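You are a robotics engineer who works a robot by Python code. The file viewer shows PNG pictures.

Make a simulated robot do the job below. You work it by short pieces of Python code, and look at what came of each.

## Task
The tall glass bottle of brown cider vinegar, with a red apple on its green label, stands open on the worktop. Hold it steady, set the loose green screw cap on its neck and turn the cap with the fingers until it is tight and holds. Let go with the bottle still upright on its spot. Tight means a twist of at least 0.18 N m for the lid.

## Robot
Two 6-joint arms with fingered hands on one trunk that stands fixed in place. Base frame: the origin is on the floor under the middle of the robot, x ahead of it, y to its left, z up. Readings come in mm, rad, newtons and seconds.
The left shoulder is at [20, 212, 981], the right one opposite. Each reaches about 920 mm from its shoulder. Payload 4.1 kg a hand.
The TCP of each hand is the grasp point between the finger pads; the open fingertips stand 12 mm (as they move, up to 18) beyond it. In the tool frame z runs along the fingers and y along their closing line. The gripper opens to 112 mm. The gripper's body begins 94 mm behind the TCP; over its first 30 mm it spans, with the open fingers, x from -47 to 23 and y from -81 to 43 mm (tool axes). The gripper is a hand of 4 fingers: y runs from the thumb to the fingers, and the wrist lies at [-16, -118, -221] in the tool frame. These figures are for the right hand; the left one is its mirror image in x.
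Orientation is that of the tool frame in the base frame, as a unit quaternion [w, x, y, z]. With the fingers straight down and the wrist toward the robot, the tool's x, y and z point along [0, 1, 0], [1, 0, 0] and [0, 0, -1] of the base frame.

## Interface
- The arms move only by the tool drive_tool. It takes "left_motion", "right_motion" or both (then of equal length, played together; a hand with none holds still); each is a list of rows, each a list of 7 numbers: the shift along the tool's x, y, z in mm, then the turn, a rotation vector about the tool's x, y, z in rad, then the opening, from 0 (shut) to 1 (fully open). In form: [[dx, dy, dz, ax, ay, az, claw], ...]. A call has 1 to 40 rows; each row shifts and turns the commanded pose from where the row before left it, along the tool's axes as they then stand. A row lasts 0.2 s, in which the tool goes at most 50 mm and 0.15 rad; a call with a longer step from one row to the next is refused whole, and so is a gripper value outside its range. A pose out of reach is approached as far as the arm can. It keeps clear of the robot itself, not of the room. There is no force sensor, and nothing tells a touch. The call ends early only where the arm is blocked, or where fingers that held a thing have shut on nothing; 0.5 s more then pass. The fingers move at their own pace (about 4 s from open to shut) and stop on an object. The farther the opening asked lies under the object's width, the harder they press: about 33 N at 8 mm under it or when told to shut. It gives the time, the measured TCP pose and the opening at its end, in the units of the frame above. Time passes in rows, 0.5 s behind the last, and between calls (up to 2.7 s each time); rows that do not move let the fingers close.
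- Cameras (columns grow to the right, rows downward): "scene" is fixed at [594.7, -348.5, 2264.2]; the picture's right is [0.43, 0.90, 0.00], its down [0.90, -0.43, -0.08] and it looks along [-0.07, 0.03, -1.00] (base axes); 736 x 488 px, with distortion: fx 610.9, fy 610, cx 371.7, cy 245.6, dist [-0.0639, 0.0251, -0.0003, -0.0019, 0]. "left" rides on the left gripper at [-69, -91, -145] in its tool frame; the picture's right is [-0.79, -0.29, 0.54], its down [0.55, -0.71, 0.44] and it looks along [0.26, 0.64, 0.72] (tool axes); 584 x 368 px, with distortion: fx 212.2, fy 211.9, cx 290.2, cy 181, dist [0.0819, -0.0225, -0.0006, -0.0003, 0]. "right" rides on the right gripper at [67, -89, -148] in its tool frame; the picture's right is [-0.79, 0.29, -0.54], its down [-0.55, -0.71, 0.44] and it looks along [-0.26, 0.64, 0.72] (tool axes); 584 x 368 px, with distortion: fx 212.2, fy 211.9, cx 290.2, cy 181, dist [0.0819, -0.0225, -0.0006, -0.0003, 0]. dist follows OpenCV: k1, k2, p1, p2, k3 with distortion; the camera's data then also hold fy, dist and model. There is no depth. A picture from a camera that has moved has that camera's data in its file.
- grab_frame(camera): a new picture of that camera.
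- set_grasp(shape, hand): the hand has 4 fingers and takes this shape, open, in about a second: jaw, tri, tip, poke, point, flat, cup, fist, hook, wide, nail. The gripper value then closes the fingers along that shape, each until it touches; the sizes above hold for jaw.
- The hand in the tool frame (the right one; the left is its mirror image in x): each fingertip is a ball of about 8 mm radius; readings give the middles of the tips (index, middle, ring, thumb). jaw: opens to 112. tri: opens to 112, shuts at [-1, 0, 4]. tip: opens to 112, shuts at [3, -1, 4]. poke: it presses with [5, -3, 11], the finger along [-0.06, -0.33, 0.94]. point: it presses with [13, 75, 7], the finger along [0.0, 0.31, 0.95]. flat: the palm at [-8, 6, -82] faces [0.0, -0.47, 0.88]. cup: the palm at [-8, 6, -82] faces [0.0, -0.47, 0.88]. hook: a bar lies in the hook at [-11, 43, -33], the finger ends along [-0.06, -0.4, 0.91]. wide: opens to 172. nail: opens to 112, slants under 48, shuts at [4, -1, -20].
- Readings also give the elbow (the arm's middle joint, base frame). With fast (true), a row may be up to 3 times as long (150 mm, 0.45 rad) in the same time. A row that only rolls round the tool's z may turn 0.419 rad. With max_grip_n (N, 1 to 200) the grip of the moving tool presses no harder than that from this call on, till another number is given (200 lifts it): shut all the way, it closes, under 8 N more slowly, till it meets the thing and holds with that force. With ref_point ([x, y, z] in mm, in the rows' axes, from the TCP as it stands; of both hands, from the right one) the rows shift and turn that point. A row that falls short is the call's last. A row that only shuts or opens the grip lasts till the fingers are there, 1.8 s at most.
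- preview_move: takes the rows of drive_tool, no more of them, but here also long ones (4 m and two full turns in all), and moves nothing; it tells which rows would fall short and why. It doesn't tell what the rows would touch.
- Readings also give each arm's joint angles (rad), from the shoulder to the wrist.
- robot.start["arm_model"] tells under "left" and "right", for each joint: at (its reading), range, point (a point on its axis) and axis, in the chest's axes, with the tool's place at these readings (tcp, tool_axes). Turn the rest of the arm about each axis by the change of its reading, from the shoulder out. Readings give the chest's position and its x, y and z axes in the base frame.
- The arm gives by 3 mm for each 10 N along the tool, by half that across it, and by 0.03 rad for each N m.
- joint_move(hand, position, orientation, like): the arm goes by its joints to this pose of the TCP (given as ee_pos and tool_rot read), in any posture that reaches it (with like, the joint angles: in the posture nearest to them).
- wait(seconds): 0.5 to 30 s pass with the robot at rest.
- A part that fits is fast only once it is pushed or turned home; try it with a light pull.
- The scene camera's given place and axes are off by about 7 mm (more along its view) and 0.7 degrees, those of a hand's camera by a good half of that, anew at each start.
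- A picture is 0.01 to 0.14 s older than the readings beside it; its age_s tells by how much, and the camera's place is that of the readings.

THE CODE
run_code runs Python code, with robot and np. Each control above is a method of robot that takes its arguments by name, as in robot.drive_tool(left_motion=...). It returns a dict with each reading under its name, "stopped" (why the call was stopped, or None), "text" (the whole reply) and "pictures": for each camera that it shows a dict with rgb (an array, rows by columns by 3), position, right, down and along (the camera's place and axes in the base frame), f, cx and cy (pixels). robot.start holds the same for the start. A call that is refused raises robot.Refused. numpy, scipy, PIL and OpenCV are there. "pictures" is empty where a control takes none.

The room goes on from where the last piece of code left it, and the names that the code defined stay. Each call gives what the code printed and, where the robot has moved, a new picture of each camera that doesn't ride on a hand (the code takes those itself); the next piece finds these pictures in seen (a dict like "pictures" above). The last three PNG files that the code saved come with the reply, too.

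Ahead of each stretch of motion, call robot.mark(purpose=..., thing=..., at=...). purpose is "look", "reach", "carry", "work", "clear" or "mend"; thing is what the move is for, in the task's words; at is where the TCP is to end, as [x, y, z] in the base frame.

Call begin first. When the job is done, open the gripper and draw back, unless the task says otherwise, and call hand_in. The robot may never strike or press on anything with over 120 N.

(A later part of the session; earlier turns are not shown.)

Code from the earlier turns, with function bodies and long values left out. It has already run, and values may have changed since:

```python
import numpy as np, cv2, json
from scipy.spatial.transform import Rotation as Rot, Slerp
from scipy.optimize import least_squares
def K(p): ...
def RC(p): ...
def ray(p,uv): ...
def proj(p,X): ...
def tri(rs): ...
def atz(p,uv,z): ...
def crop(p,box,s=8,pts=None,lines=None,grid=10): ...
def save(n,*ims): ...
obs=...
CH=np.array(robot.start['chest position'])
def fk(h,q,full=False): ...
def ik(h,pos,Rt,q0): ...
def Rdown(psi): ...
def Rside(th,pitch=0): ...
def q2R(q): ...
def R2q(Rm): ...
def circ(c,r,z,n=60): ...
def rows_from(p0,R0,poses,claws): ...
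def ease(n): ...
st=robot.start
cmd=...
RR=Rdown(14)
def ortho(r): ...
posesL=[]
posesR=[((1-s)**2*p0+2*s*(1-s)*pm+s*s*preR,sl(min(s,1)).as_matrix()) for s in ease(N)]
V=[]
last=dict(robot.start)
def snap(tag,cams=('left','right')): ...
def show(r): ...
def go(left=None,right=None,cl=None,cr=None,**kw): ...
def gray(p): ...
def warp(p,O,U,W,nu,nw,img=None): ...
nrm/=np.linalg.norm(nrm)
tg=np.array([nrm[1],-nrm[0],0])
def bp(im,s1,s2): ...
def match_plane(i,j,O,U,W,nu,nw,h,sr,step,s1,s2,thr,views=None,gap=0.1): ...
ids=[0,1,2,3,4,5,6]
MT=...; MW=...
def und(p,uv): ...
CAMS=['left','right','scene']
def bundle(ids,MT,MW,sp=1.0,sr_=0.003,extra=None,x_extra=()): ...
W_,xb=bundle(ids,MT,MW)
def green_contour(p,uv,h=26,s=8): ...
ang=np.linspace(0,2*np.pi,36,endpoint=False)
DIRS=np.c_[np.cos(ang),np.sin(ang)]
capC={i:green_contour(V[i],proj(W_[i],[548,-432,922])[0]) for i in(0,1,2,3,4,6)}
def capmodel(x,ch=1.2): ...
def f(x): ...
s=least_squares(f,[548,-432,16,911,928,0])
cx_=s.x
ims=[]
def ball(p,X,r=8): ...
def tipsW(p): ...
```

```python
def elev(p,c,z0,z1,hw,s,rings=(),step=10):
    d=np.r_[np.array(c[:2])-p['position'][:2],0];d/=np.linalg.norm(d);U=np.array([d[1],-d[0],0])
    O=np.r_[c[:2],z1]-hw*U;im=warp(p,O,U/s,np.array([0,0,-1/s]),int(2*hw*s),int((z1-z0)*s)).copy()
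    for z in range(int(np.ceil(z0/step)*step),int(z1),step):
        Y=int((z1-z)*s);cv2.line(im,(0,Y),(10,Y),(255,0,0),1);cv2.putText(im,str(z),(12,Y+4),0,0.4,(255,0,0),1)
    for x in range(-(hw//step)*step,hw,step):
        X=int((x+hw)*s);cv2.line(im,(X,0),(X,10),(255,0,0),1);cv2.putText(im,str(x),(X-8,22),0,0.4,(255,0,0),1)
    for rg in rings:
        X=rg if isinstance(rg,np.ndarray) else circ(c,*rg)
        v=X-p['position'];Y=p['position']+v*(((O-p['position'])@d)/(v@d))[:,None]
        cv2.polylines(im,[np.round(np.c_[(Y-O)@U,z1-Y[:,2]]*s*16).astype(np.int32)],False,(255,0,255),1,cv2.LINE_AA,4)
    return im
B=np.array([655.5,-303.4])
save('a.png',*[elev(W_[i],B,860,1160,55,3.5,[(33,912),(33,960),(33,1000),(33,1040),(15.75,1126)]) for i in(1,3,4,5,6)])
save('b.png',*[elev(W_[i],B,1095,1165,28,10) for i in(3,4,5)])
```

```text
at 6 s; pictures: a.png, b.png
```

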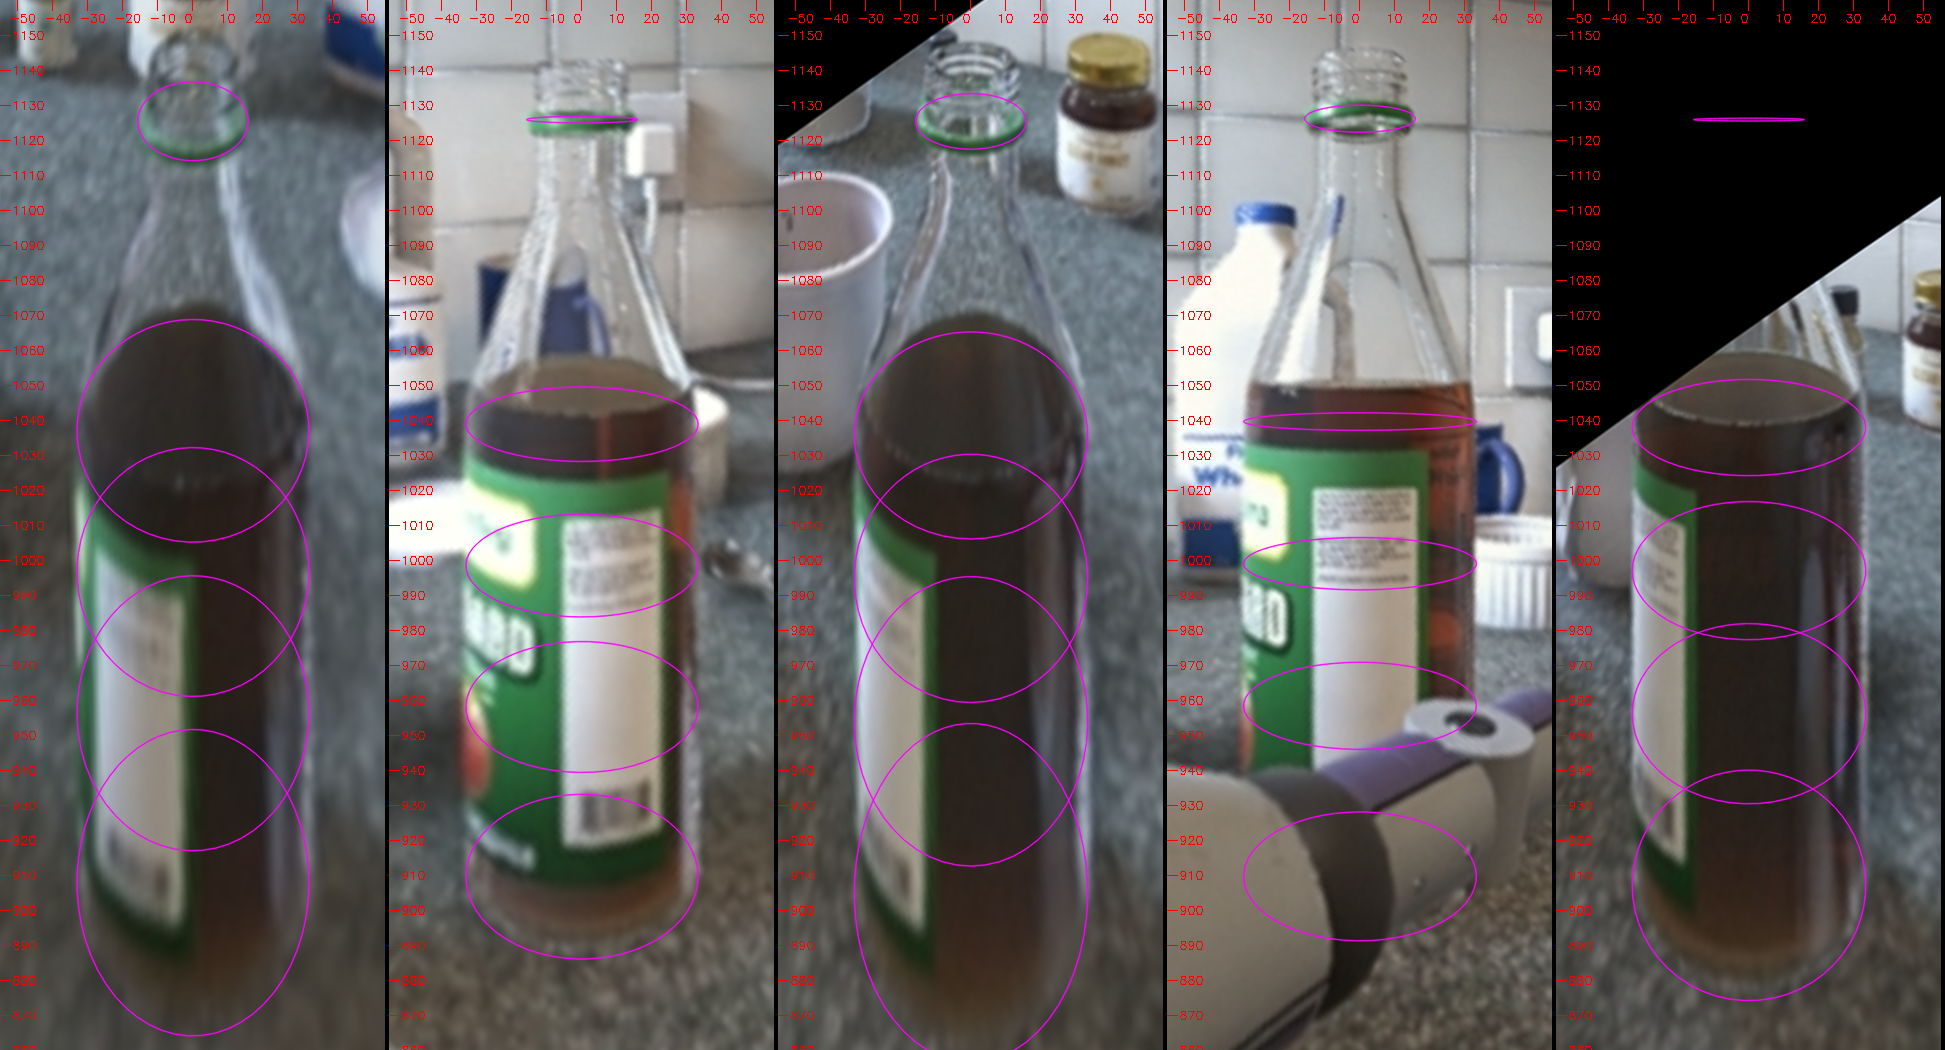

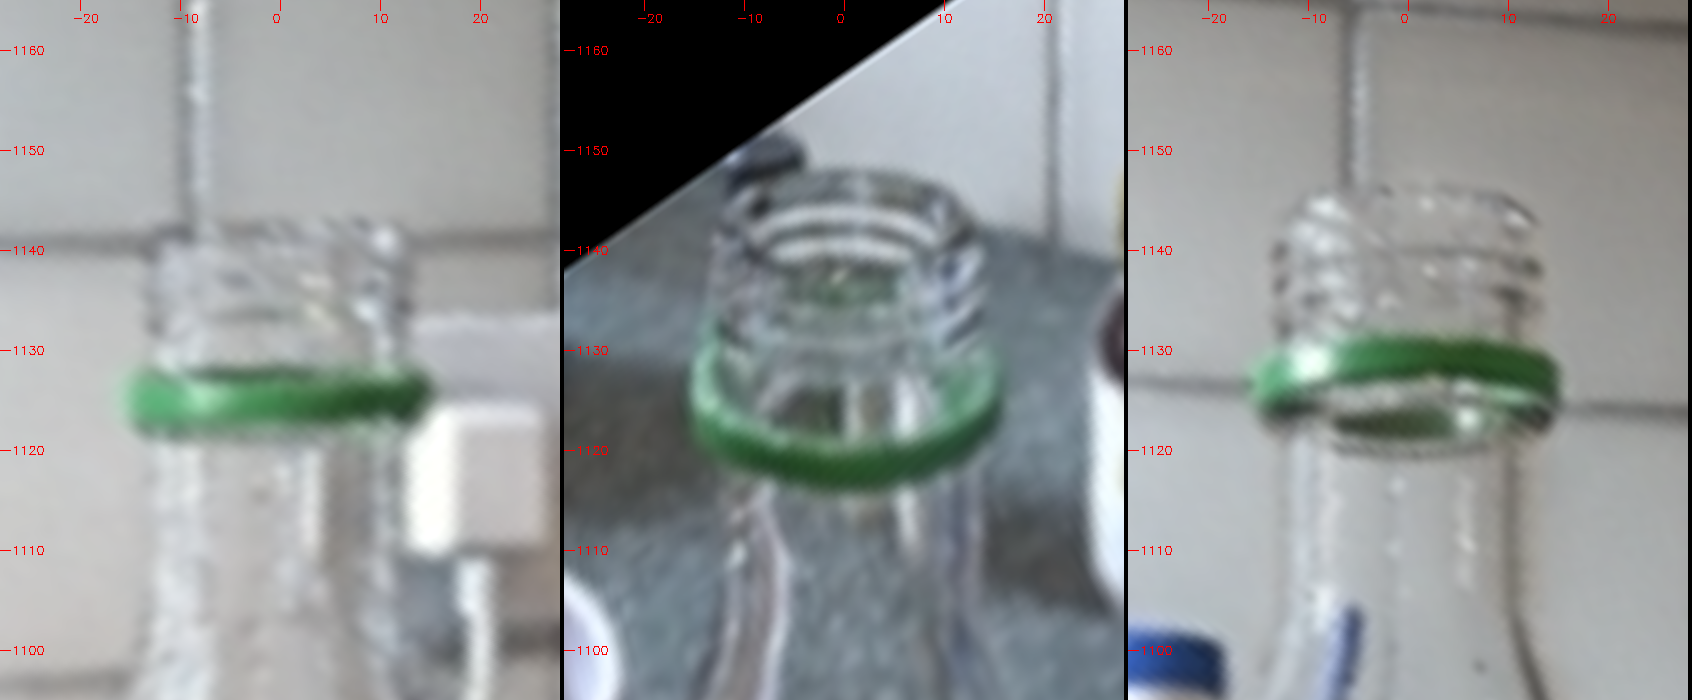

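```python
MNT={}
def mounts(xb):
    for c,h in enumerate(('left','right')):
        vs=[p for p in V if p['cam']==h]
        Rg=Rot.from_matrix([p['tR'].T@RC(p) for p in vs]).mean().as_matrix()
        nom=np.array({'left':[-69,-91,-145],'right':[67,-89,-148]}[h],float)
        t=np.clip(np.mean([p['tR'].T@(p['position']-p['tp']) for p in vs],0),nom-.3,nom+.3)
        m=xb[6*c:6*c+6];MNT[h]=(t+Rg@m[:3],Rg@Rot.from_rotvec(m[3:]/1000).as_matrix())
mounts(xb)
def tcp_of(w):
    t,Rm=MNT[w['cam']];Rt=ortho(RC(w))@Rm.T;return w['position']-Rt@t,Rt
cm={0:(np.array(st['left_ee_pos']),q2R(st['left_tool_rot'])),1:(np.array(st['right_ee_pos']),q2R(st['right_tool_rot'])),3:posesL[12],4:posesR[12],5:posesL[-1],6:posesR[-1]}
for i in(0,3,5,1,4,6):
    p,Rt=tcp_of(W_[i]);print(i,p.round(1),'-read',(p-V[i]['tp']).round(1),'-cmd',(p-cm[i][0]).round(1),Rot.from_matrix(Rt@cm[i][1].T).as_rotvec())
for h in('left','right'): print(fk(h,last[h+'_joint angles'])[0]-CH+[0,0,981])
```

```text
0 [ 321.3  -11.6 1233.1] -read [ 0.8 -2.   0.1] -cmd [ 0.8 -2.   0.1] [ 0.001 -0.    -0.001]
3 [ 536.7 -163.  1029.4] -read [-1.2  0.1 -0.9] -cmd [-0.2  1.  -2.3] [ 0.004 -0.001 -0.004]
5 [ 592.7 -223.2  994.3] -read [-0.5  0.4 -1. ] -cmd [-0.7 -0.5 -0.7] [ 0.003 -0.    -0.005]
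1 [ 345.5 -395.4 1233.1] -read [-0.1 -2.7 -0.1] -cmd [-0.1 -2.7 -0.1] [-0.    -0.     0.002]
4 [ 522.4 -427.1 1093.9] -read [ 0.4 -0.4  0.1] -cmd [ 0.6 -0.3 -0.2] [-0.004  0.002  0.   ]
6 [ 549.6 -432.8  984.5] -read [-1.1 -0.6  0.1] -cmd [ 1.1 -0.8 -0.5] [ 0.001 -0.001  0.   ]
[ 593.224 -224.378  995.63 ]
[ 550.085 -431.976  984.617]
at 6 s; pictures: none, as the robot has not moved
```

```python
offL=np.array([-0.5,-0.5,-0.7]);offR=np.array([1.1,-0.5,-0.4])
def line(h,p1,R1=None,n=6,es=None):
    p0,R0=cmd[h];R1=R0 if R1 is None else R1;sl=Slerp([0,1],Rot.from_matrix([R0,R1]))
    return [(p0+(np.array(p1)-p0)*s,sl(min(s,1)).as_matrix()) for s in(ease(n) if es is None else es)]
gL=np.r_[B,1002]-offL; gR=np.r_[cx_[:2],925.8]-RR@[-0.8,1.0,0]-offR
robot.mark(purpose='reach',thing='cider vinegar bottle (left hand) and green screw cap (right hand)',at=gL.round(1).tolist())
r=go(line('left',gL,n=8),line('right',gR,n=8),[1,1,1,1,.96,.91,.86,.8],np.linspace(.55,.44,8))
v3=snap('around',('left','right'))
def cor(p,xb_=None):
    x=xb if xb_ is None else xb_
    c=CAMS.index(p['cam']);m=x[6*c:6*c+6];R0=ortho(RC(p));Rm=R0@Rot.from_rotvec(m[3:]/1000).as_matrix()
    return dict(p,position=p['position']+R0@m[:3],right=Rm[:,0],down=Rm[:,1],along=Rm[:,2])
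wl,wr=cor(v3['left']),cor(v3['right'])
save('l.png',crop(wl,(200,50,584,368),3,grid=50,lines=[proj(wl,circ(B,*a)) for a in[(33,1002),(15.75,1126),(13,1142.5)]]))
save('r.png',crop(wr,(220,160,380,300),7,lines=[proj(wr,circ(cx_[:2],cx_[2],z)) for z in cx_[3:5]]+[ball(wr,X) for X in tipsW(wr)]))
```

```text
t 8.0 stopped None
left [656.7, -303.5, 1002.8] err [ 0.7 -0.6  0.1] roterr(base) [ 0.003  0.002 -0.004] w 90.4 tips [[-9.4, 47.2, 5.6], [11.1, 50.8, 4.5], [32.9, 52.8, 0.2], [-0.1, -43.6, 5.2]] q [-0.838, 1.292, 0.0, 1.056, 0.819, -0.855, 0.679]
right [548.8, -435.6, 925.3] err [ 0.7 -1.8 -0.9] roterr(base) [ 0.     0.    -0.001] w 49.5 tips [[8.8, 32.0, 4.1], [-10.6, 32.9, 4.4], [-26.9, -20.7, -44.6], [0.0, -33.0, 3.3]] q [0.3, 0.421, 0.0, 1.536, 0.084, 0.545, -0.714]
at 8 s; pictures: scene, l.png, r.png
```

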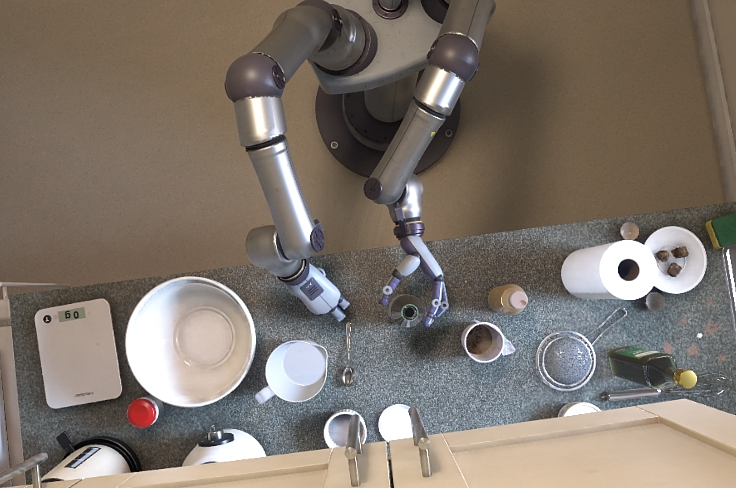

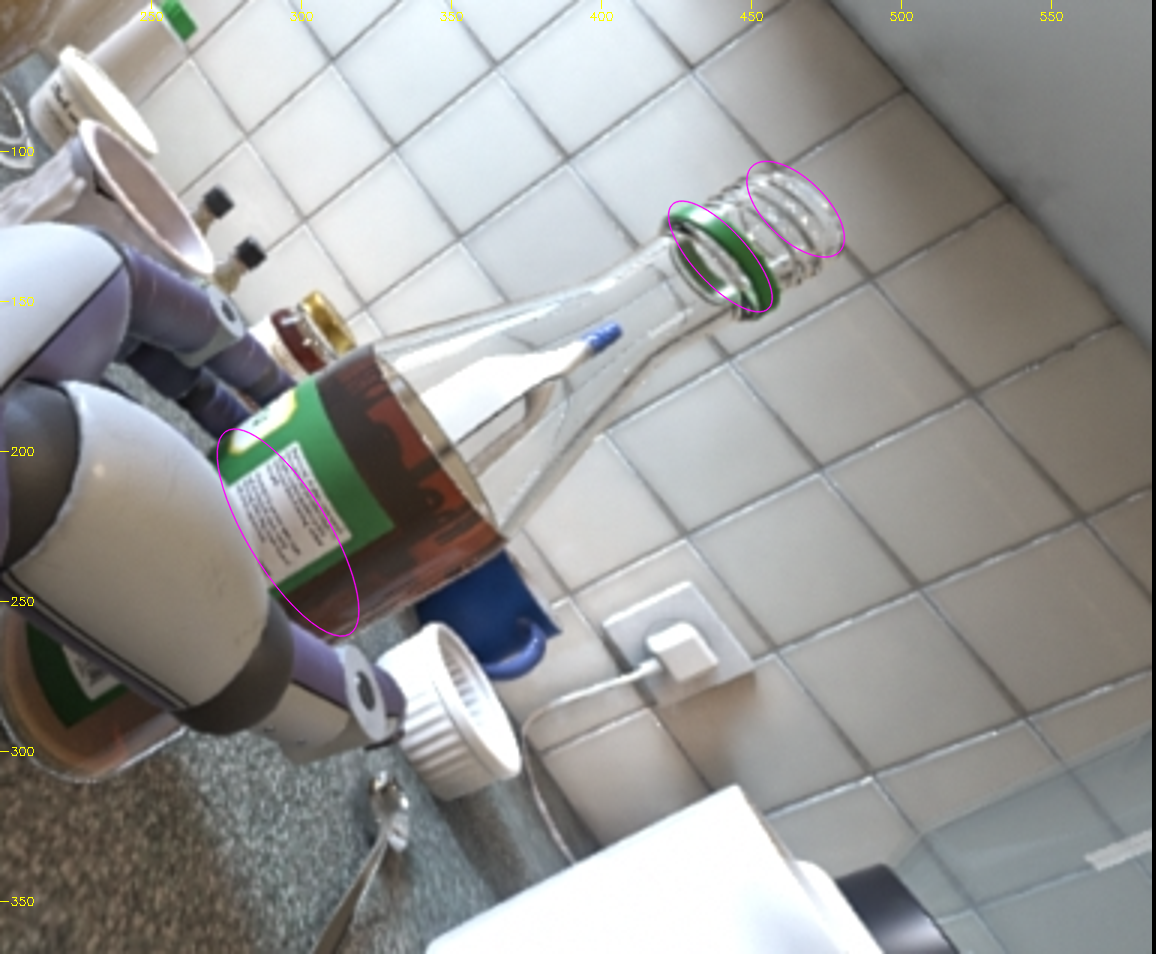

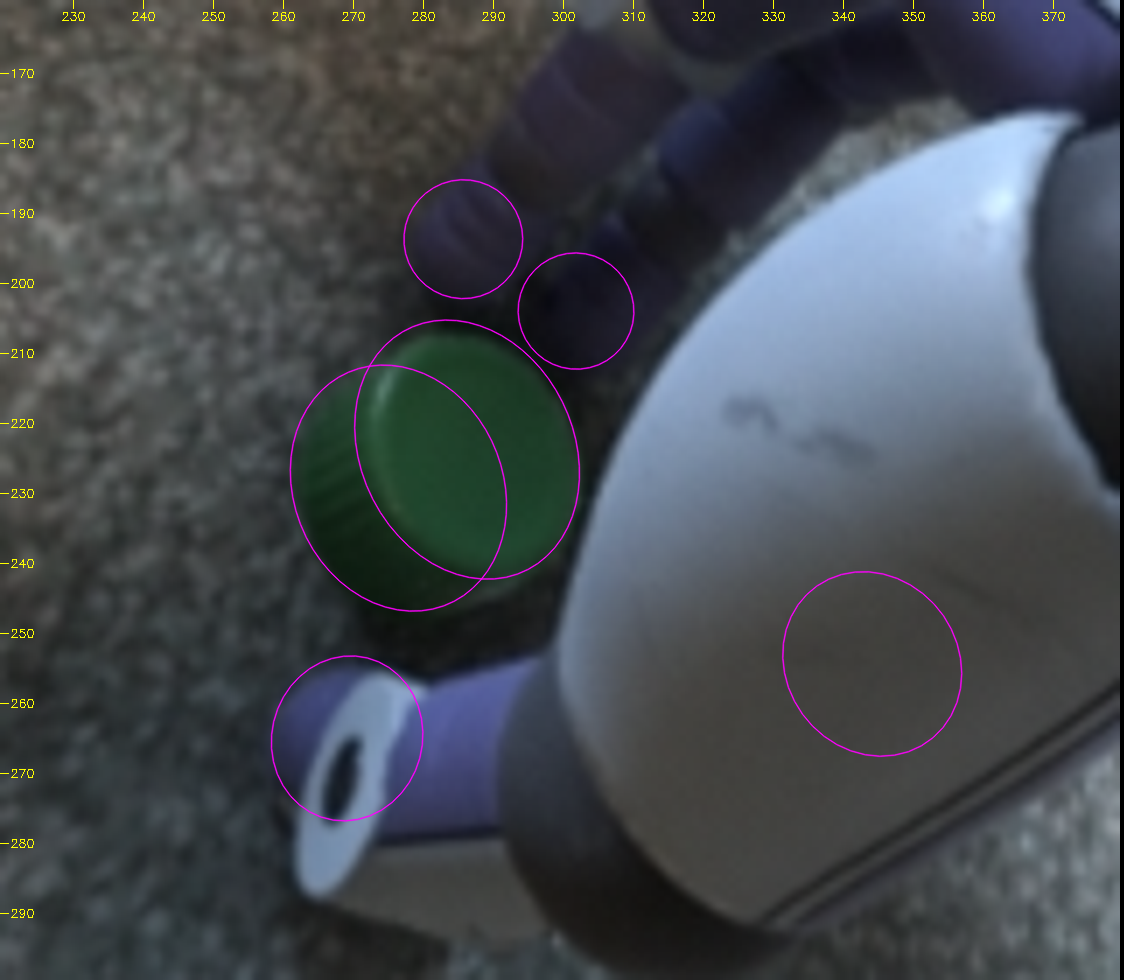

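```python
def hold(h,n=1): return [cmd[h]]*n
robot.mark(purpose='reach',thing='cider vinegar bottle',at=gL.round(1).tolist())
r=go(left=hold('left'),cl=0.45)
robot.mark(purpose='reach',thing='green screw cap',at=gR.round(1).tolist())
r=go(right=hold('right'),cr=0.0,max_grip_n=14)
v4=snap('grip',('left','right'))
wl,wr=cor(v4['left']),cor(v4['right'])
save('l.png',elev(cor(v3['left']),B,860,1160,55,3.3,[(33,912),(33,1040),(15.75,1126)]),elev(wl,B,860,1160,55,3.3,[(33,912),(33,1040),(15.75,1126)]),elev(cor(v3['right']),B,860,1160,55,3.3,[(33,912),(33,1000)]),elev(wr,B,860,1160,55,3.3,[(33,912),(33,1000)]))
save('r.png',crop(wr,(220,160,380,300),7,lines=[proj(wr,circ(cx_[:2],cx_[2],z)) for z in cx_[3:5]]+[ball(wr,X) for X in tipsW(wr)]))
```

```text
t 9.3 stopped None
left [656.6, -303.8, 1003.1] err [ 0.6 -0.9  0.4] roterr(base) [ 0.004 -0.001 -0.005] w 54.7 tips [[-9.2, 37.2, 4.5], [10.8, 38.2, 4.5], [32.2, 37.8, 0.3], [-1.3, -37.3, 4.5]] q [-0.838, 1.292, 0.0, 1.056, 0.819, -0.857, 0.679]
right [548.5, -435.6, 925.4] err [ 0.4 -1.8 -0.8] roterr(base) [ 0.     0.    -0.001] w 49.6 tips [[8.8, 32.0, 4.1], [-10.6, 32.9, 4.4], [-26.9, -20.7, -44.6], [0.0, -33.0, 3.3]] q [0.3, 0.421, 0.0, 1.538, 0.084, 0.543, -0.714]
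t 11.4 stopped None
left [656.9, -303.5, 1003.2] err [ 0.9 -0.6  0.5] roterr(base) [ 0.003  0.002 -0.004] w 56.0 tips [[-9.2, 37.2, 4.5], [11.0, 37.3, 4.9], [32.2, 37.8, 0.3], [-0.2, -37.8, 3.5]] q [-0.838, 1.29, 0.0, 1.056, 0.82, -0.853, 0.677]
right [548.6, -435.5, 925.7] err [ 0.5 -1.7 -0.5] roterr(base) [ 0.     0.    -0.001] w 22.3 tips [[8.1, 19.0, 5.2], [-10.7, 17.0, 3.3], [-26.5, -22.5, -55.2], [0.1, -21.9, 3.5]] q [0.3, 0.421, 0.0, 1.536, 0.084, 0.545, -0.714]
at 11 s; pictures: scene, l.png, r.png
```

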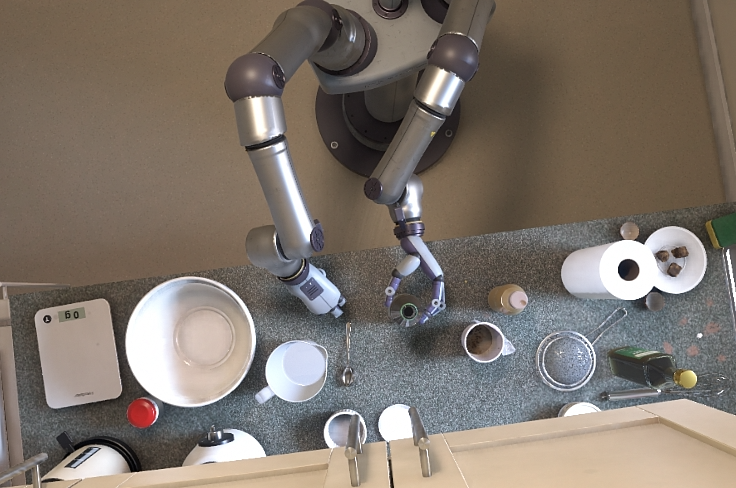

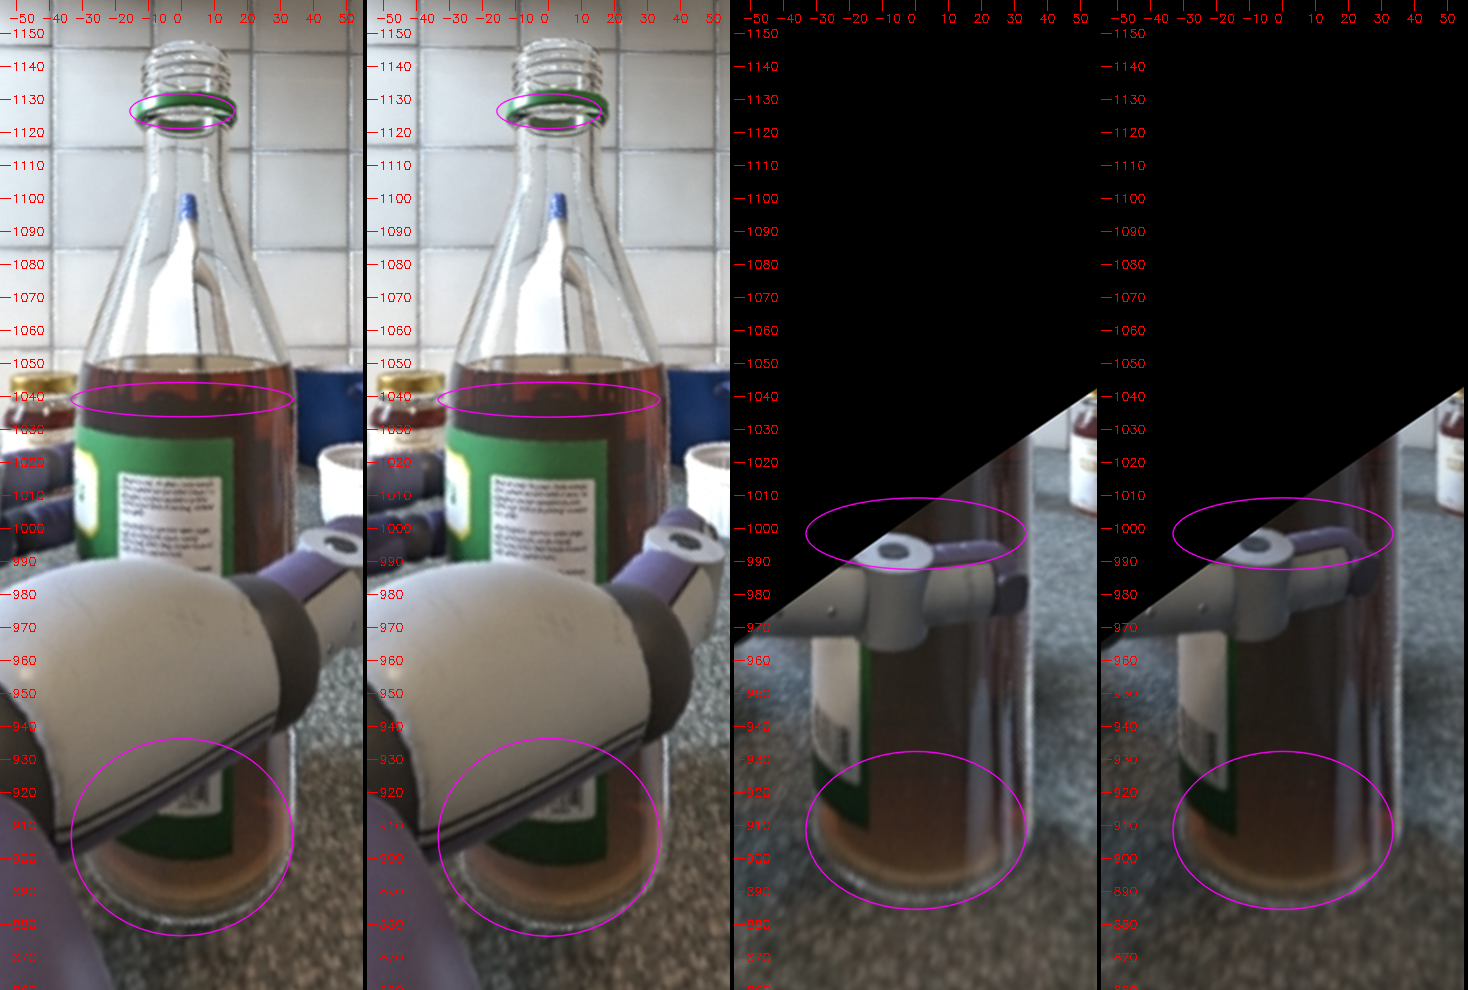

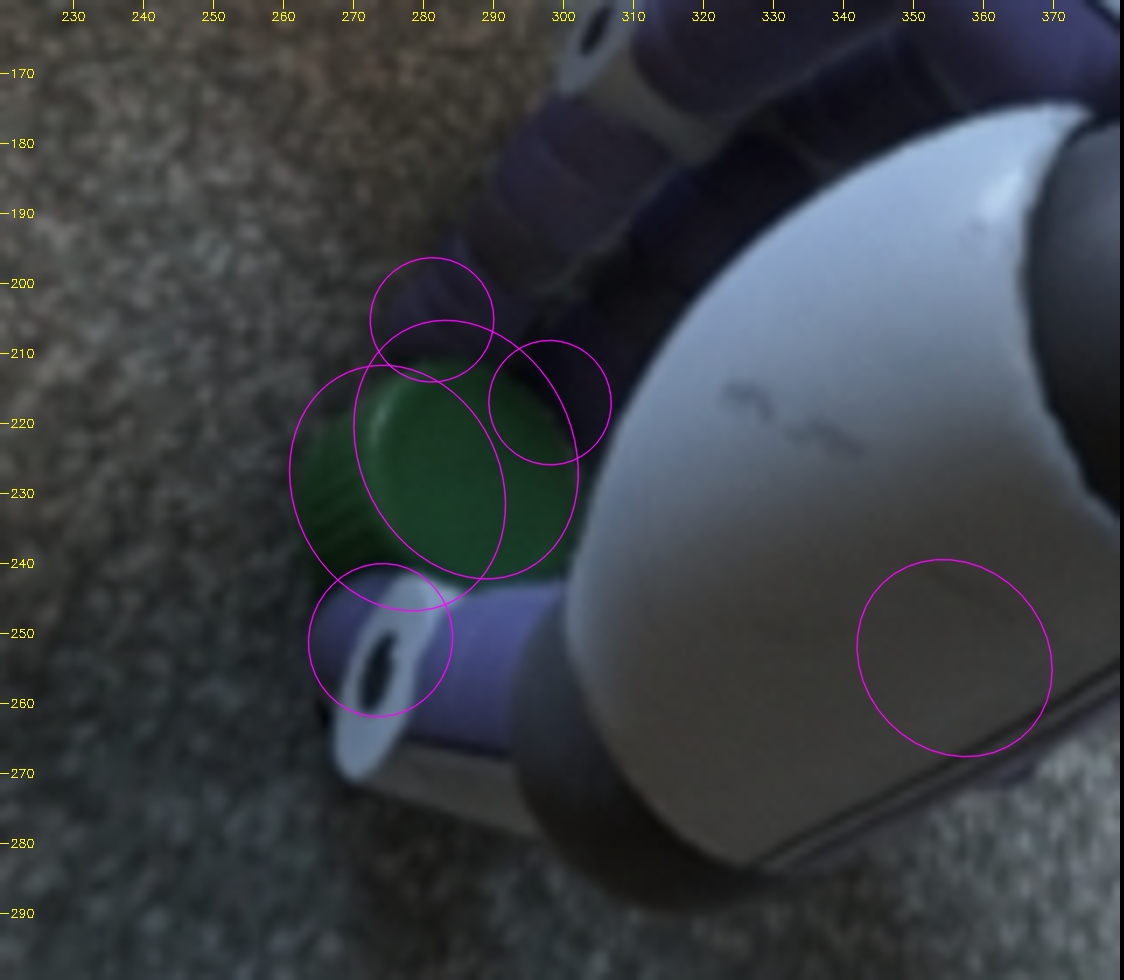

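```python
CH=np.array([0,0,980.7])
qn=np.array([-0.199,0.603,0,0.884,-0.568,1.109,0.37])
def Rt_(psi,tx=0,ty=0): return Rdown(psi)@Rot.from_rotvec(np.radians([tx,ty,0])).as_matrix()
for tx,ty in[(0,0),(-4,0),(-8,0),(0,8),(0,-8)]:
  for z in(1175,1167,1157,1148,1143):
    out=[]
    for sg in(1,-1):
        q=qn;ok=None
        for psi in range(-20,sg*100,sg):
            q,e=ik('right',np.r_[B,z],Rt_(psi,tx,ty),q)
            if e>0.05: break
            ok=(psi,round(q[3],2))
        out.append(ok)
    print(tx,ty,z,out)
```

```text
0 0 1175 [None, None]
0 0 1167 [(-7, np.float64(0.39)), (-32, np.float64(0.42))]
0 0 1157 [(3, np.float64(0.34)), (-41, np.float64(0.47))]
0 0 1148 [(9, np.float64(0.32)), (-47, np.float64(0.48))]
0 0 1143 [(12, np.float64(0.28)), (-50, np.float64(0.47))]
-4 0 1175 [(9, np.float64(0.34)), (-46, np.float64(0.4))]
-4 0 1167 [(13, np.float64(0.36)), (-50, np.float64(0.44))]
-4 0 1157 [(18, np.float64(0.28)), (-54, np.float64(0.51))]
-4 0 1148 [(21, np.float64(0.36)), (-58, np.float64(0.47))]
-4 0 1143 [(23, np.float64(0.34)), (-60, np.float64(0.44))]
-8 0 1175 [(20, np.float64(0.38)), (-56, np.float64(0.43))]
-8 0 1167 [(23, np.float64(0.37)), (-58, np.float64(0.54))]
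-8 0 1157 [(27, np.float64(0.28)), (-62, np.float64(0.46))]
-8 0 1148 [(29, np.float64(0.36)), (-64, np.float64(0.55))]
-8 0 1143 [(31, np.float64(0.31)), (-66, np.float64(0.49))]
0 8 1175 [(-14, np.float64(0.4)), (-52, np.float64(0.46))]
0 8 1167 [(-8, np.float64(0.37)), (-58, np.float64(0.45))]
0 8 1157 [(-2, np.float64(0.33)), (-63, np.float64(0.51))]
0 8 1148 [(2, np.float64(0.36)), (-68, np.float64(0.46))]
0 8 1143 [(4, np.float64(0.38)), (-70, np.float64(0.48))]
0 -8 1175 [None, None]
0 -8 1167 [None, None]
0 -8 1157 [(17, np.float64(0.32)), (-26, np.float64(0.43))]
0 -8 1148 [(23, np.float64(0.34)), (-32, np.float64(0.45))]
0 -8 1143 [(26, np.float64(0.32)), (-35, np.float64(0.44))]
at 11 s; pictures: none, as the robot has not moved
```

```python
capT=np.array([0.3,-0.8,0.])
RH=Rdown(-18);hov=np.r_[B+[-0.3,-1.2],1164]-RH@capT-offR
p0=cmd['right'][0];P1=p0+[0,0,190];P2=np.array([565,-414,1195.])
sl=Slerp([0,1],Rot.from_matrix([cmd['right'][1],RH]))
n=16;t=np.arange(1,n+1)/n;es=0.25*t+0.75*(3*t*t-2*t**3)
carry=[((1-s)**3*p0+3*s*(1-s)**2*P1+3*s*s*(1-s)*P2+s**3*hov,sl(min(1,s**1.3)).as_matrix()) for s in es]
q=np.array(last['right_joint angles'])
for p,r in carry:
    q,e=ik('right',p,r,q);print(p.round(),np.linalg.norm(p[:2]-B).round(),q,round(e,1))
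rr=rows_from(*cmd['right'],carry,[0]*n);print(np.linalg.norm(np.array(rr)[:,:3],axis=1).max())
print(robot.preview_move(right_motion=rr)['text'])
def pv(extra):
    ps=carry+extra
    return robot.preview_move(right_motion=rows_from(*cmd['right'],ps,[0]*len(ps)))['text'].split('\n')[0][:200]
for z,psi,tx in[(1168,-18,0),(1172,-18,0),(1148,3,0),(1148,8,0),(1148,-42,0),(1148,-47,0),(1144,22,-6),(1144,-58,-6),(1144,27,-8),(1144,-62,-8)]:
    print(z,psi,tx,pv([(np.r_[hov[:2],z],Rt_(psi,tx))]))
```

```text
[ 548. -434.  940.] 169.0 [ 0.286  0.402  0.     1.527  0.058  0.569 -0.678] 0.0
[ 548. -434.  961.] 169.0 [ 0.268  0.379  0.     1.5    0.026  0.614 -0.626] 0.0
[ 549. -433.  988.] 168.0 [ 0.243  0.355  0.     1.461 -0.016  0.671 -0.558] 0.0
[ 550. -432. 1018.] 166.0 [ 0.211  0.334  0.     1.41  -0.063  0.737 -0.478] 0.0
[ 552. -429. 1049.] 163.0 [ 0.174  0.32   0.     1.348 -0.115  0.807 -0.391] 0.0
[ 556. -425. 1078.] 157.0 [ 0.133  0.316  0.     1.278 -0.17   0.878 -0.298] 0.0
[ 561. -419. 1105.] 149.0 [ 0.088  0.323  0.     1.204 -0.227  0.946 -0.203] 0.0
[ 568. -410. 1128.] 138.0 [ 0.04   0.341  0.     1.129 -0.287  1.009 -0.106] 0.0
[ 577. -399. 1146.] 124.0 [-0.008  0.369  0.     1.057 -0.348  1.064 -0.009] 0.0
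[ 588. -386. 1159.] 107.0 [-0.055  0.405  0.     0.99  -0.408  1.111  0.085] 0.0
[ 600. -371. 1167.] 88.0 [-0.1    0.449  0.     0.926 -0.465  1.152  0.176] 0.0
[ 613. -355. 1170.] 67.0 [-0.14   0.499  0.     0.864 -0.516  1.187  0.258] 0.0
[ 626. -339. 1171.] 46.0 [-0.174  0.554  0.     0.799 -0.56   1.221  0.328] 0.0
[ 639. -324. 1169.] 27.0 [-0.202  0.609  0.     0.731 -0.594  1.253  0.382] 0.0
[ 648. -312. 1166.] 11.0 [-0.222  0.662  0.     0.662 -0.617  1.285  0.416] 0.0
[ 655. -305. 1164.] 1.0 [-0.234  0.701  0.     0.605 -0.63   1.311  0.432] 0.0
31.03476503340432
every row is in reach
right fingertips at the last pose, as now bent (base frame): [[676.0, -303.0, 1159.0], [669.0, -321.0, 1160.0], [624.0, -323.0, 1219.0], [634.0, -298.0, 1161.0]]
1168 -18 0 every row is in reach
1172 -18 0 every row is in reach
1148 3 0 every row is in reach
1148 8 0 every row is in reach
1148 -42 0 every row is in reach
1148 -47 0 every row is in reach
1144 22 -6 every row is in reach
1144 -58 -6 every row is in reach
1144 27 -8 every row is in reach
1144 -62 -8 every row is in reach
at 11 s; pictures: scene
```

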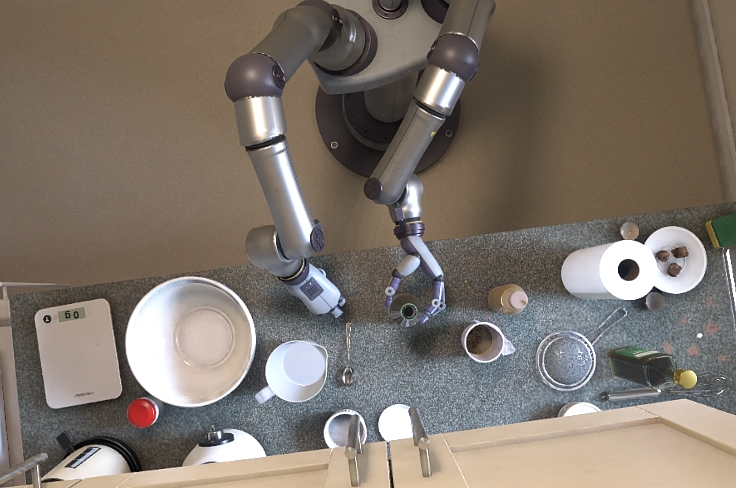

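```python
robot.mark(purpose='carry',thing='green screw cap',at=[655,-304.5,1148])
r=go(hold('left',13),carry[:13],0.3,0.0)
v5=snap('near',('left','right','scene'))
wl,wr=cor(v5['left']),cor(v5['right'])
NK=[(15.75,1126),(13,1142.5)]
save('l.png',crop(wl,(334,0,584,250),4,grid=50,lines=[proj(wl,circ(B,*a)) for a in NK]))
save('r.png',crop(wr,(180,120,380,300),6,lines=[proj(wr,circ(B,*a)) for a in NK]))
```

```text
t 14.5 stopped None
left [657.0, -303.6, 1003.2] err [ 1.  -0.7  0.5] roterr(base) [ 0.004 -0.001 -0.005] w 52.4 tips [[-9.6, 37.3, 3.8], [11.0, 37.3, 4.9], [32.0, 36.7, -0.8], [0.9, -37.9, 3.2]] q [-0.838, 1.292, 0.0, 1.056, 0.819, -0.855, 0.675]
right [629.0, -341.9, 1169.7] err [ 2.6 -2.7 -0.9] roterr(base) [-0.004  0.002  0.   ] w 23.0 tips [[8.2, 18.7, 4.0], [-10.7, 17.0, 3.3], [-26.6, -23.6, -63.3], [-0.2, -20.8, 3.2]] q [-0.171, 0.565, 0.0, 0.778, -0.56, 1.23, 0.318]
at 14 s; pictures: scene, l.png, r.png
```

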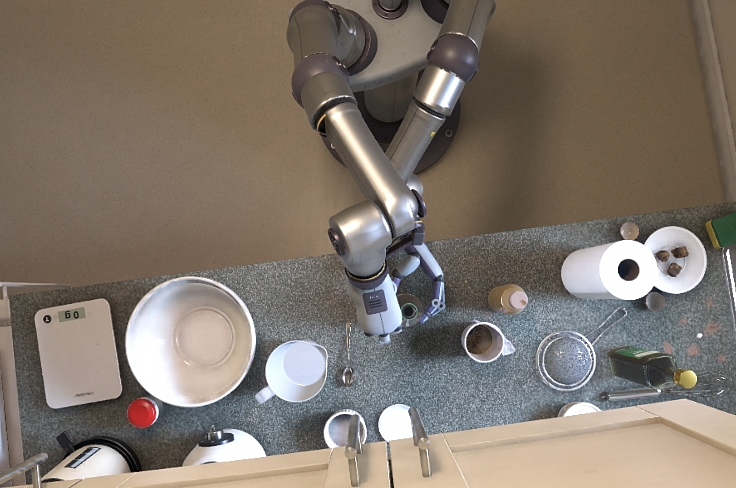

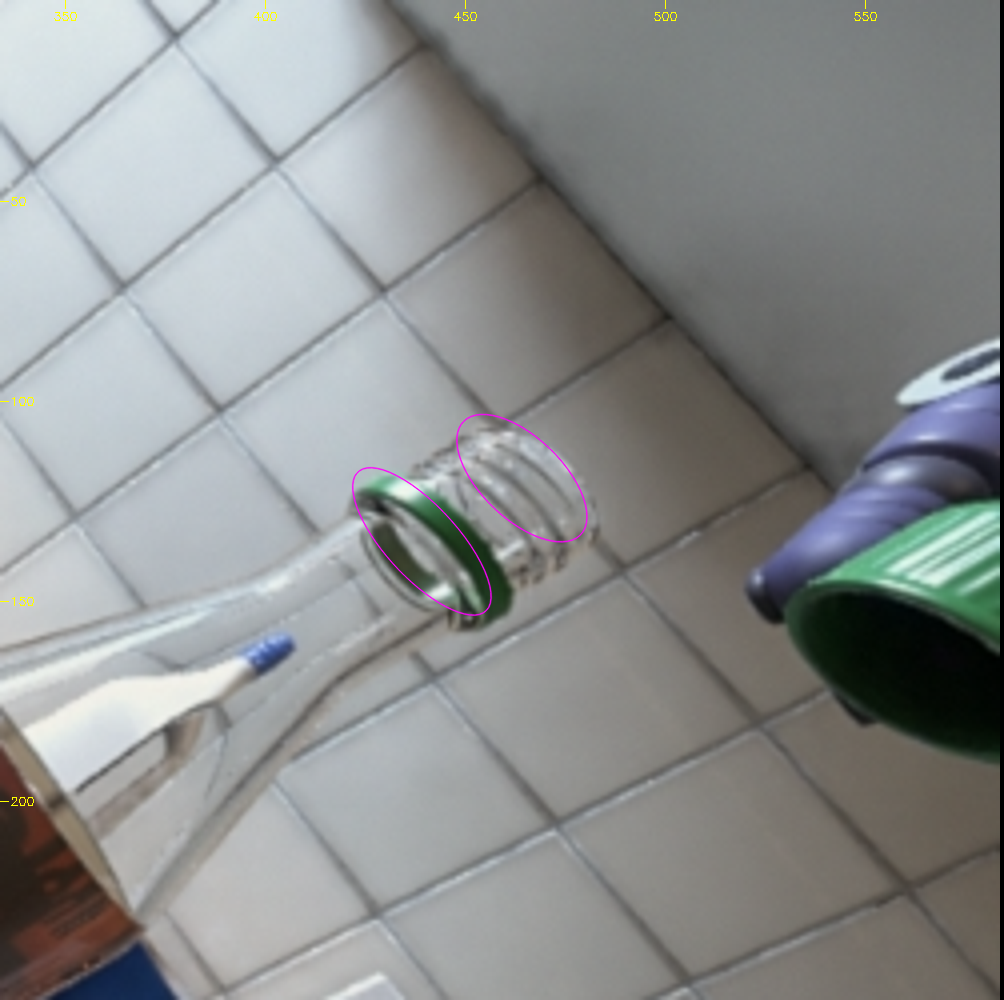

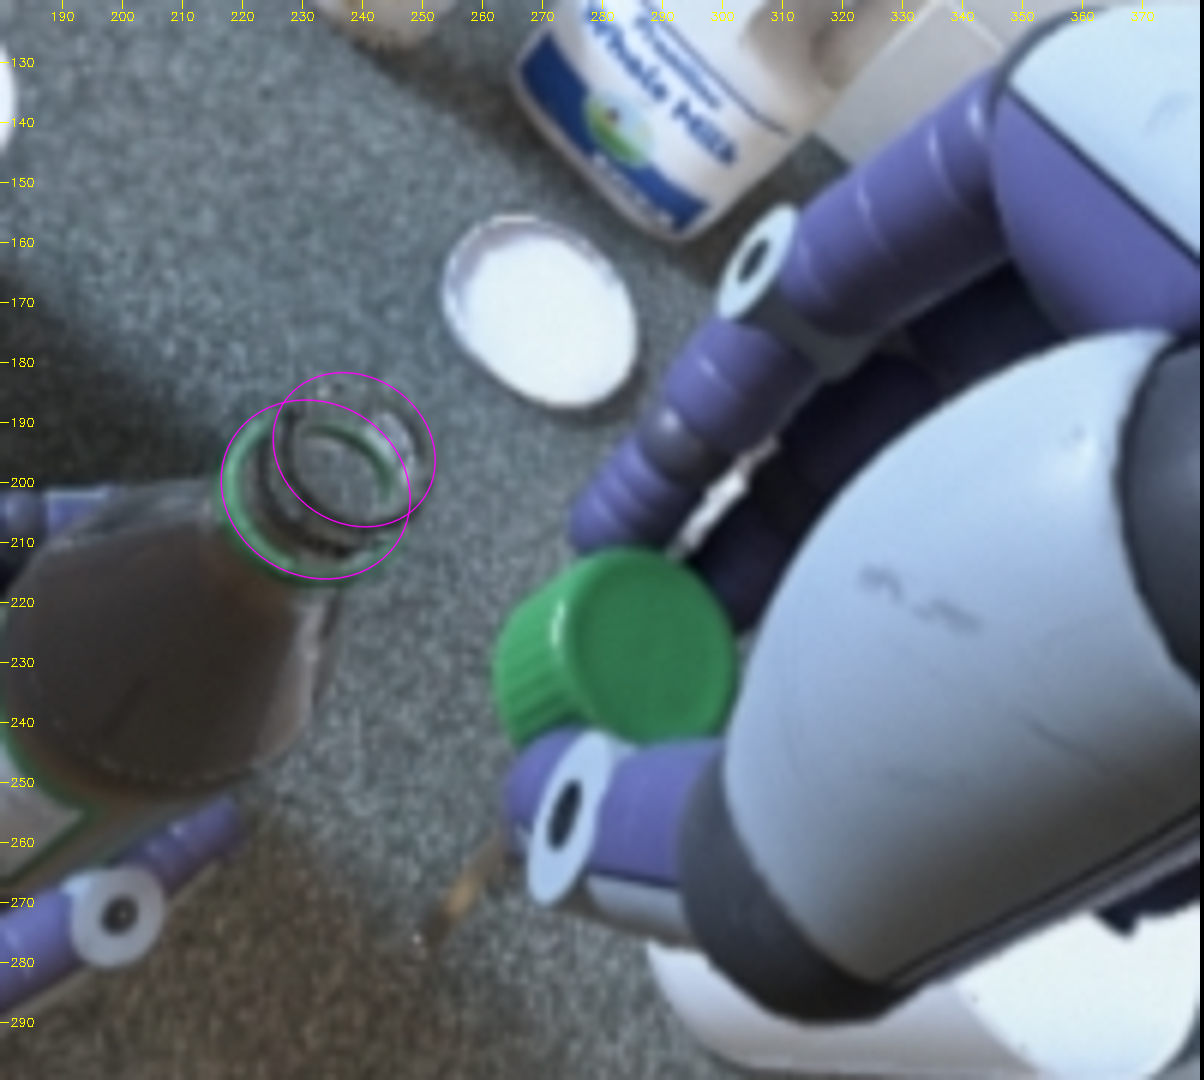

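```python
print([(i,p['cam'],p['tag']) for i,p in enumerate(V)][8:])
ZT=915+xb[18];nW=nrm*np.cos(xb[19]/1000)+tg*np.sin(xb[19]/1000);tW=np.array([nW[1],-nW[0],0]);dW=1180+xb[20]
def addmatches(new,old):
    vs=[W_[i] if i in W_ else cor(p) for i,p in enumerate(V)];mt=[];mw=[]
    for j in new:
        for i in old:
            if i==j: continue
            m=match_plane(i,j,nrm*560+tg*-450+[0,0,ZT],tg*1.2,nrm*1.2,800,360,18,8,18,1.0,3.5,0.45,vs,gap=0.15)
            if len(m)>5: mt+=m
            if V[i]['cam']!='scene':
                m=match_plane(i,j,nW*dW+tW*-600+[0,0,1480],tW*2,np.array([0,0,-2.]),720,270,16,8,15,1.2,4,0.7,vs,gap=0.15)
                if len(m)>5: mw+=m
    return mt,mw
mt,mw=addmatches([9,12,13],[1,2,3,4,5,6]);m2=addmatches([13],[12,9])
MT=[m for m in MT if (m[0],m[1])!=(0,5)]+mt+m2[0];MW=MW+mw+m2[1]
ids=[0,1,2,3,4,5,6,9,12,13]
W_,xb=bundle(ids,MT,MW,sp=0.7,sr_=0.002);mounts(xb)
ZT=915+xb[18];nW=nrm*np.cos(xb[19]/1000)+tg*np.sin(xb[19]/1000);tW=np.array([nW[1],-nW[0],0]);dW=1180+xb[20]
wl,wr=W_[12],W_[13]
pT,RT=tcp_of(wr);print(pT,pT-cmd['right'][0],Rot.from_matrix(RT@cmd['right'][1].T).as_rotvec())
def caprings(c,Rm,r=15.75,h=16.6):
    return [c+circ([0,0],r,0)@Rm.T,c+circ([0,0],r,h-1.2)@Rm.T,c+circ([0,0],r-1.2,h)@Rm.T]
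cb=pT+RT@[0.3,-0.8,14.5]
N_=np.array([654.2,-305.2])
RG=[(15.4,1123.2),(15.4,1127.3),(12.4,1142.5)]
save('l.png',crop(wl,(410,80,584,200),8,lines=[proj(wl,circ(N_,*a)) for a in RG]+[proj(wl,c) for c in caprings(cb,np.eye(3))]))
save('r.png',crop(wr,(205,170,315,260),12,lines=[proj(wr,circ(N_,*a)) for a in RG]+[proj(wr,c) for c in caprings(cb,np.eye(3))]))
```

```text
[(8, 'left', 'around'), (9, 'right', 'around'), (10, 'left', 'grip'), (11, 'right', 'grip'), (12, 'left', 'near'), (13, 'right', 'near'), (14, 'scene', 'near')]
T 0 1 216 0.08 | T 0 2 146 0.08 | T 0 3 4 0.38 | T 0 4 138 0.08 | T 0 6 114 0.09 | T 1 2 287 0.09 | T 1 3 126 0.09 | T 1 4 262 0.08 | T 1 5 15 0.17 | T 1 6 164 0.09 | T 1 9 104 0.09 | T 1 12 27 0.26 | T 1 13 150 0.11 | T 2 3 139 0.12 | T 2 4 266 0.07 | T 2 5 93 0.14 | T 2 6 179 0.07 | T 2 9 112 0.07 | T 2 12 24 0.21 | T 2 13 187 0.09 | T 3 4 111 0.11 | T 3 5 81 0.17 | T 3 6 86 0.09 | T 3 9 61 0.07 | T 3 12 12 0.25 | T 3 13 92 0.08 | T 4 5 23 0.13 | T 4 6 183 0.06 | T 4 9 115 0.06 | T 4 12 23 0.19 | T 4 13 128 0.11 | T 5 6 13 0.16 | T 5 9 18 0.09 | T 5 12 17 0.23 | T 5 13 33 0.15 | T 6 9 135 0.08 | T 6 13 88 0.09 | T 9 13 65 0.1 | T 12 13 20 0.19 | W 0 1 4 0.18 | W 0 3 45 0.16 | W 0 4 4 0.21 | W 0 5 82 0.18 | W 0 6 1 0.17 | W 1 3 18 0.32 | W 1 4 19 0.22 | W 1 5 29 0.32 | W 1 6 7 0.29 | W 1 12 27 0.25 | W 3 4 27 0.31 | W 3 5 126 0.18 | W 3 6 4 0.24 | W 3 12 76 0.16 | W 3 13 30 0.24 | W 4 5 26 0.21 | W 4 6 34 0.28 | W 4 9 8 0.34 | W 4 12 27 0.16 | W 4 13 20 0.22 | W 5 6 3 0.38 | W 5 12 148 0.12 | W 5 13 24 0.24 | W 6 9 8 0.23 | W 6 12 6 0.38 | W 6 13 7 0.35 | W 12 13 18 0.17 | 
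mounts [[-7.1 -1.  -3.1  5.4 -4.   6.3]
 [ 2.5  0.7  3.7  3.9 -1.5 -4.1]
 [ 5.5 -0.6  9.4 -3.5 -5.4  0.4]] 
sd [[0.8 0.6 1.2 1.2 1.3 1.2]
 [0.8 0.8 1.2 1.2 1.2 1.4]
 [3.2 4.2 2.1 3.1 2.4 1.5]] 
table 909.6233709171365 1.0028146788524095 wall [-2.53  14.339]
[[-0.2  0.1 -0.3  1.3 -0.3 -0.2]
 [ 0.5 -0.2  0.3 -0.1  0.7  0.3]
 [-0.  -0.   0.  -0.   0.  -0. ]
 [ 0.3 -0.4 -0.  -0.1  0.9  1.2]
 [-0.4  0.2  0.1  0.5 -0.6  0.3]
 [-0.6  0.7  0.2 -0.3 -0.5  0.3]
 [ 0.7  0.1 -0.3  0.1  0.2 -0.3]
 [-0.5 -0.5 -0.3 -0.2 -0.6  0.4]
 [ 0.  -0.4  0.   0.2 -0.9 -0.2]
 [-0.2  0.4  0.4  0.4 -0.  -1.5]]
[ 627.676 -341.996 1169.518] [ 1.312 -2.786 -1.113] [-0.005  0.003  0.001]
at 14 s; pictures: l.png, r.png
```

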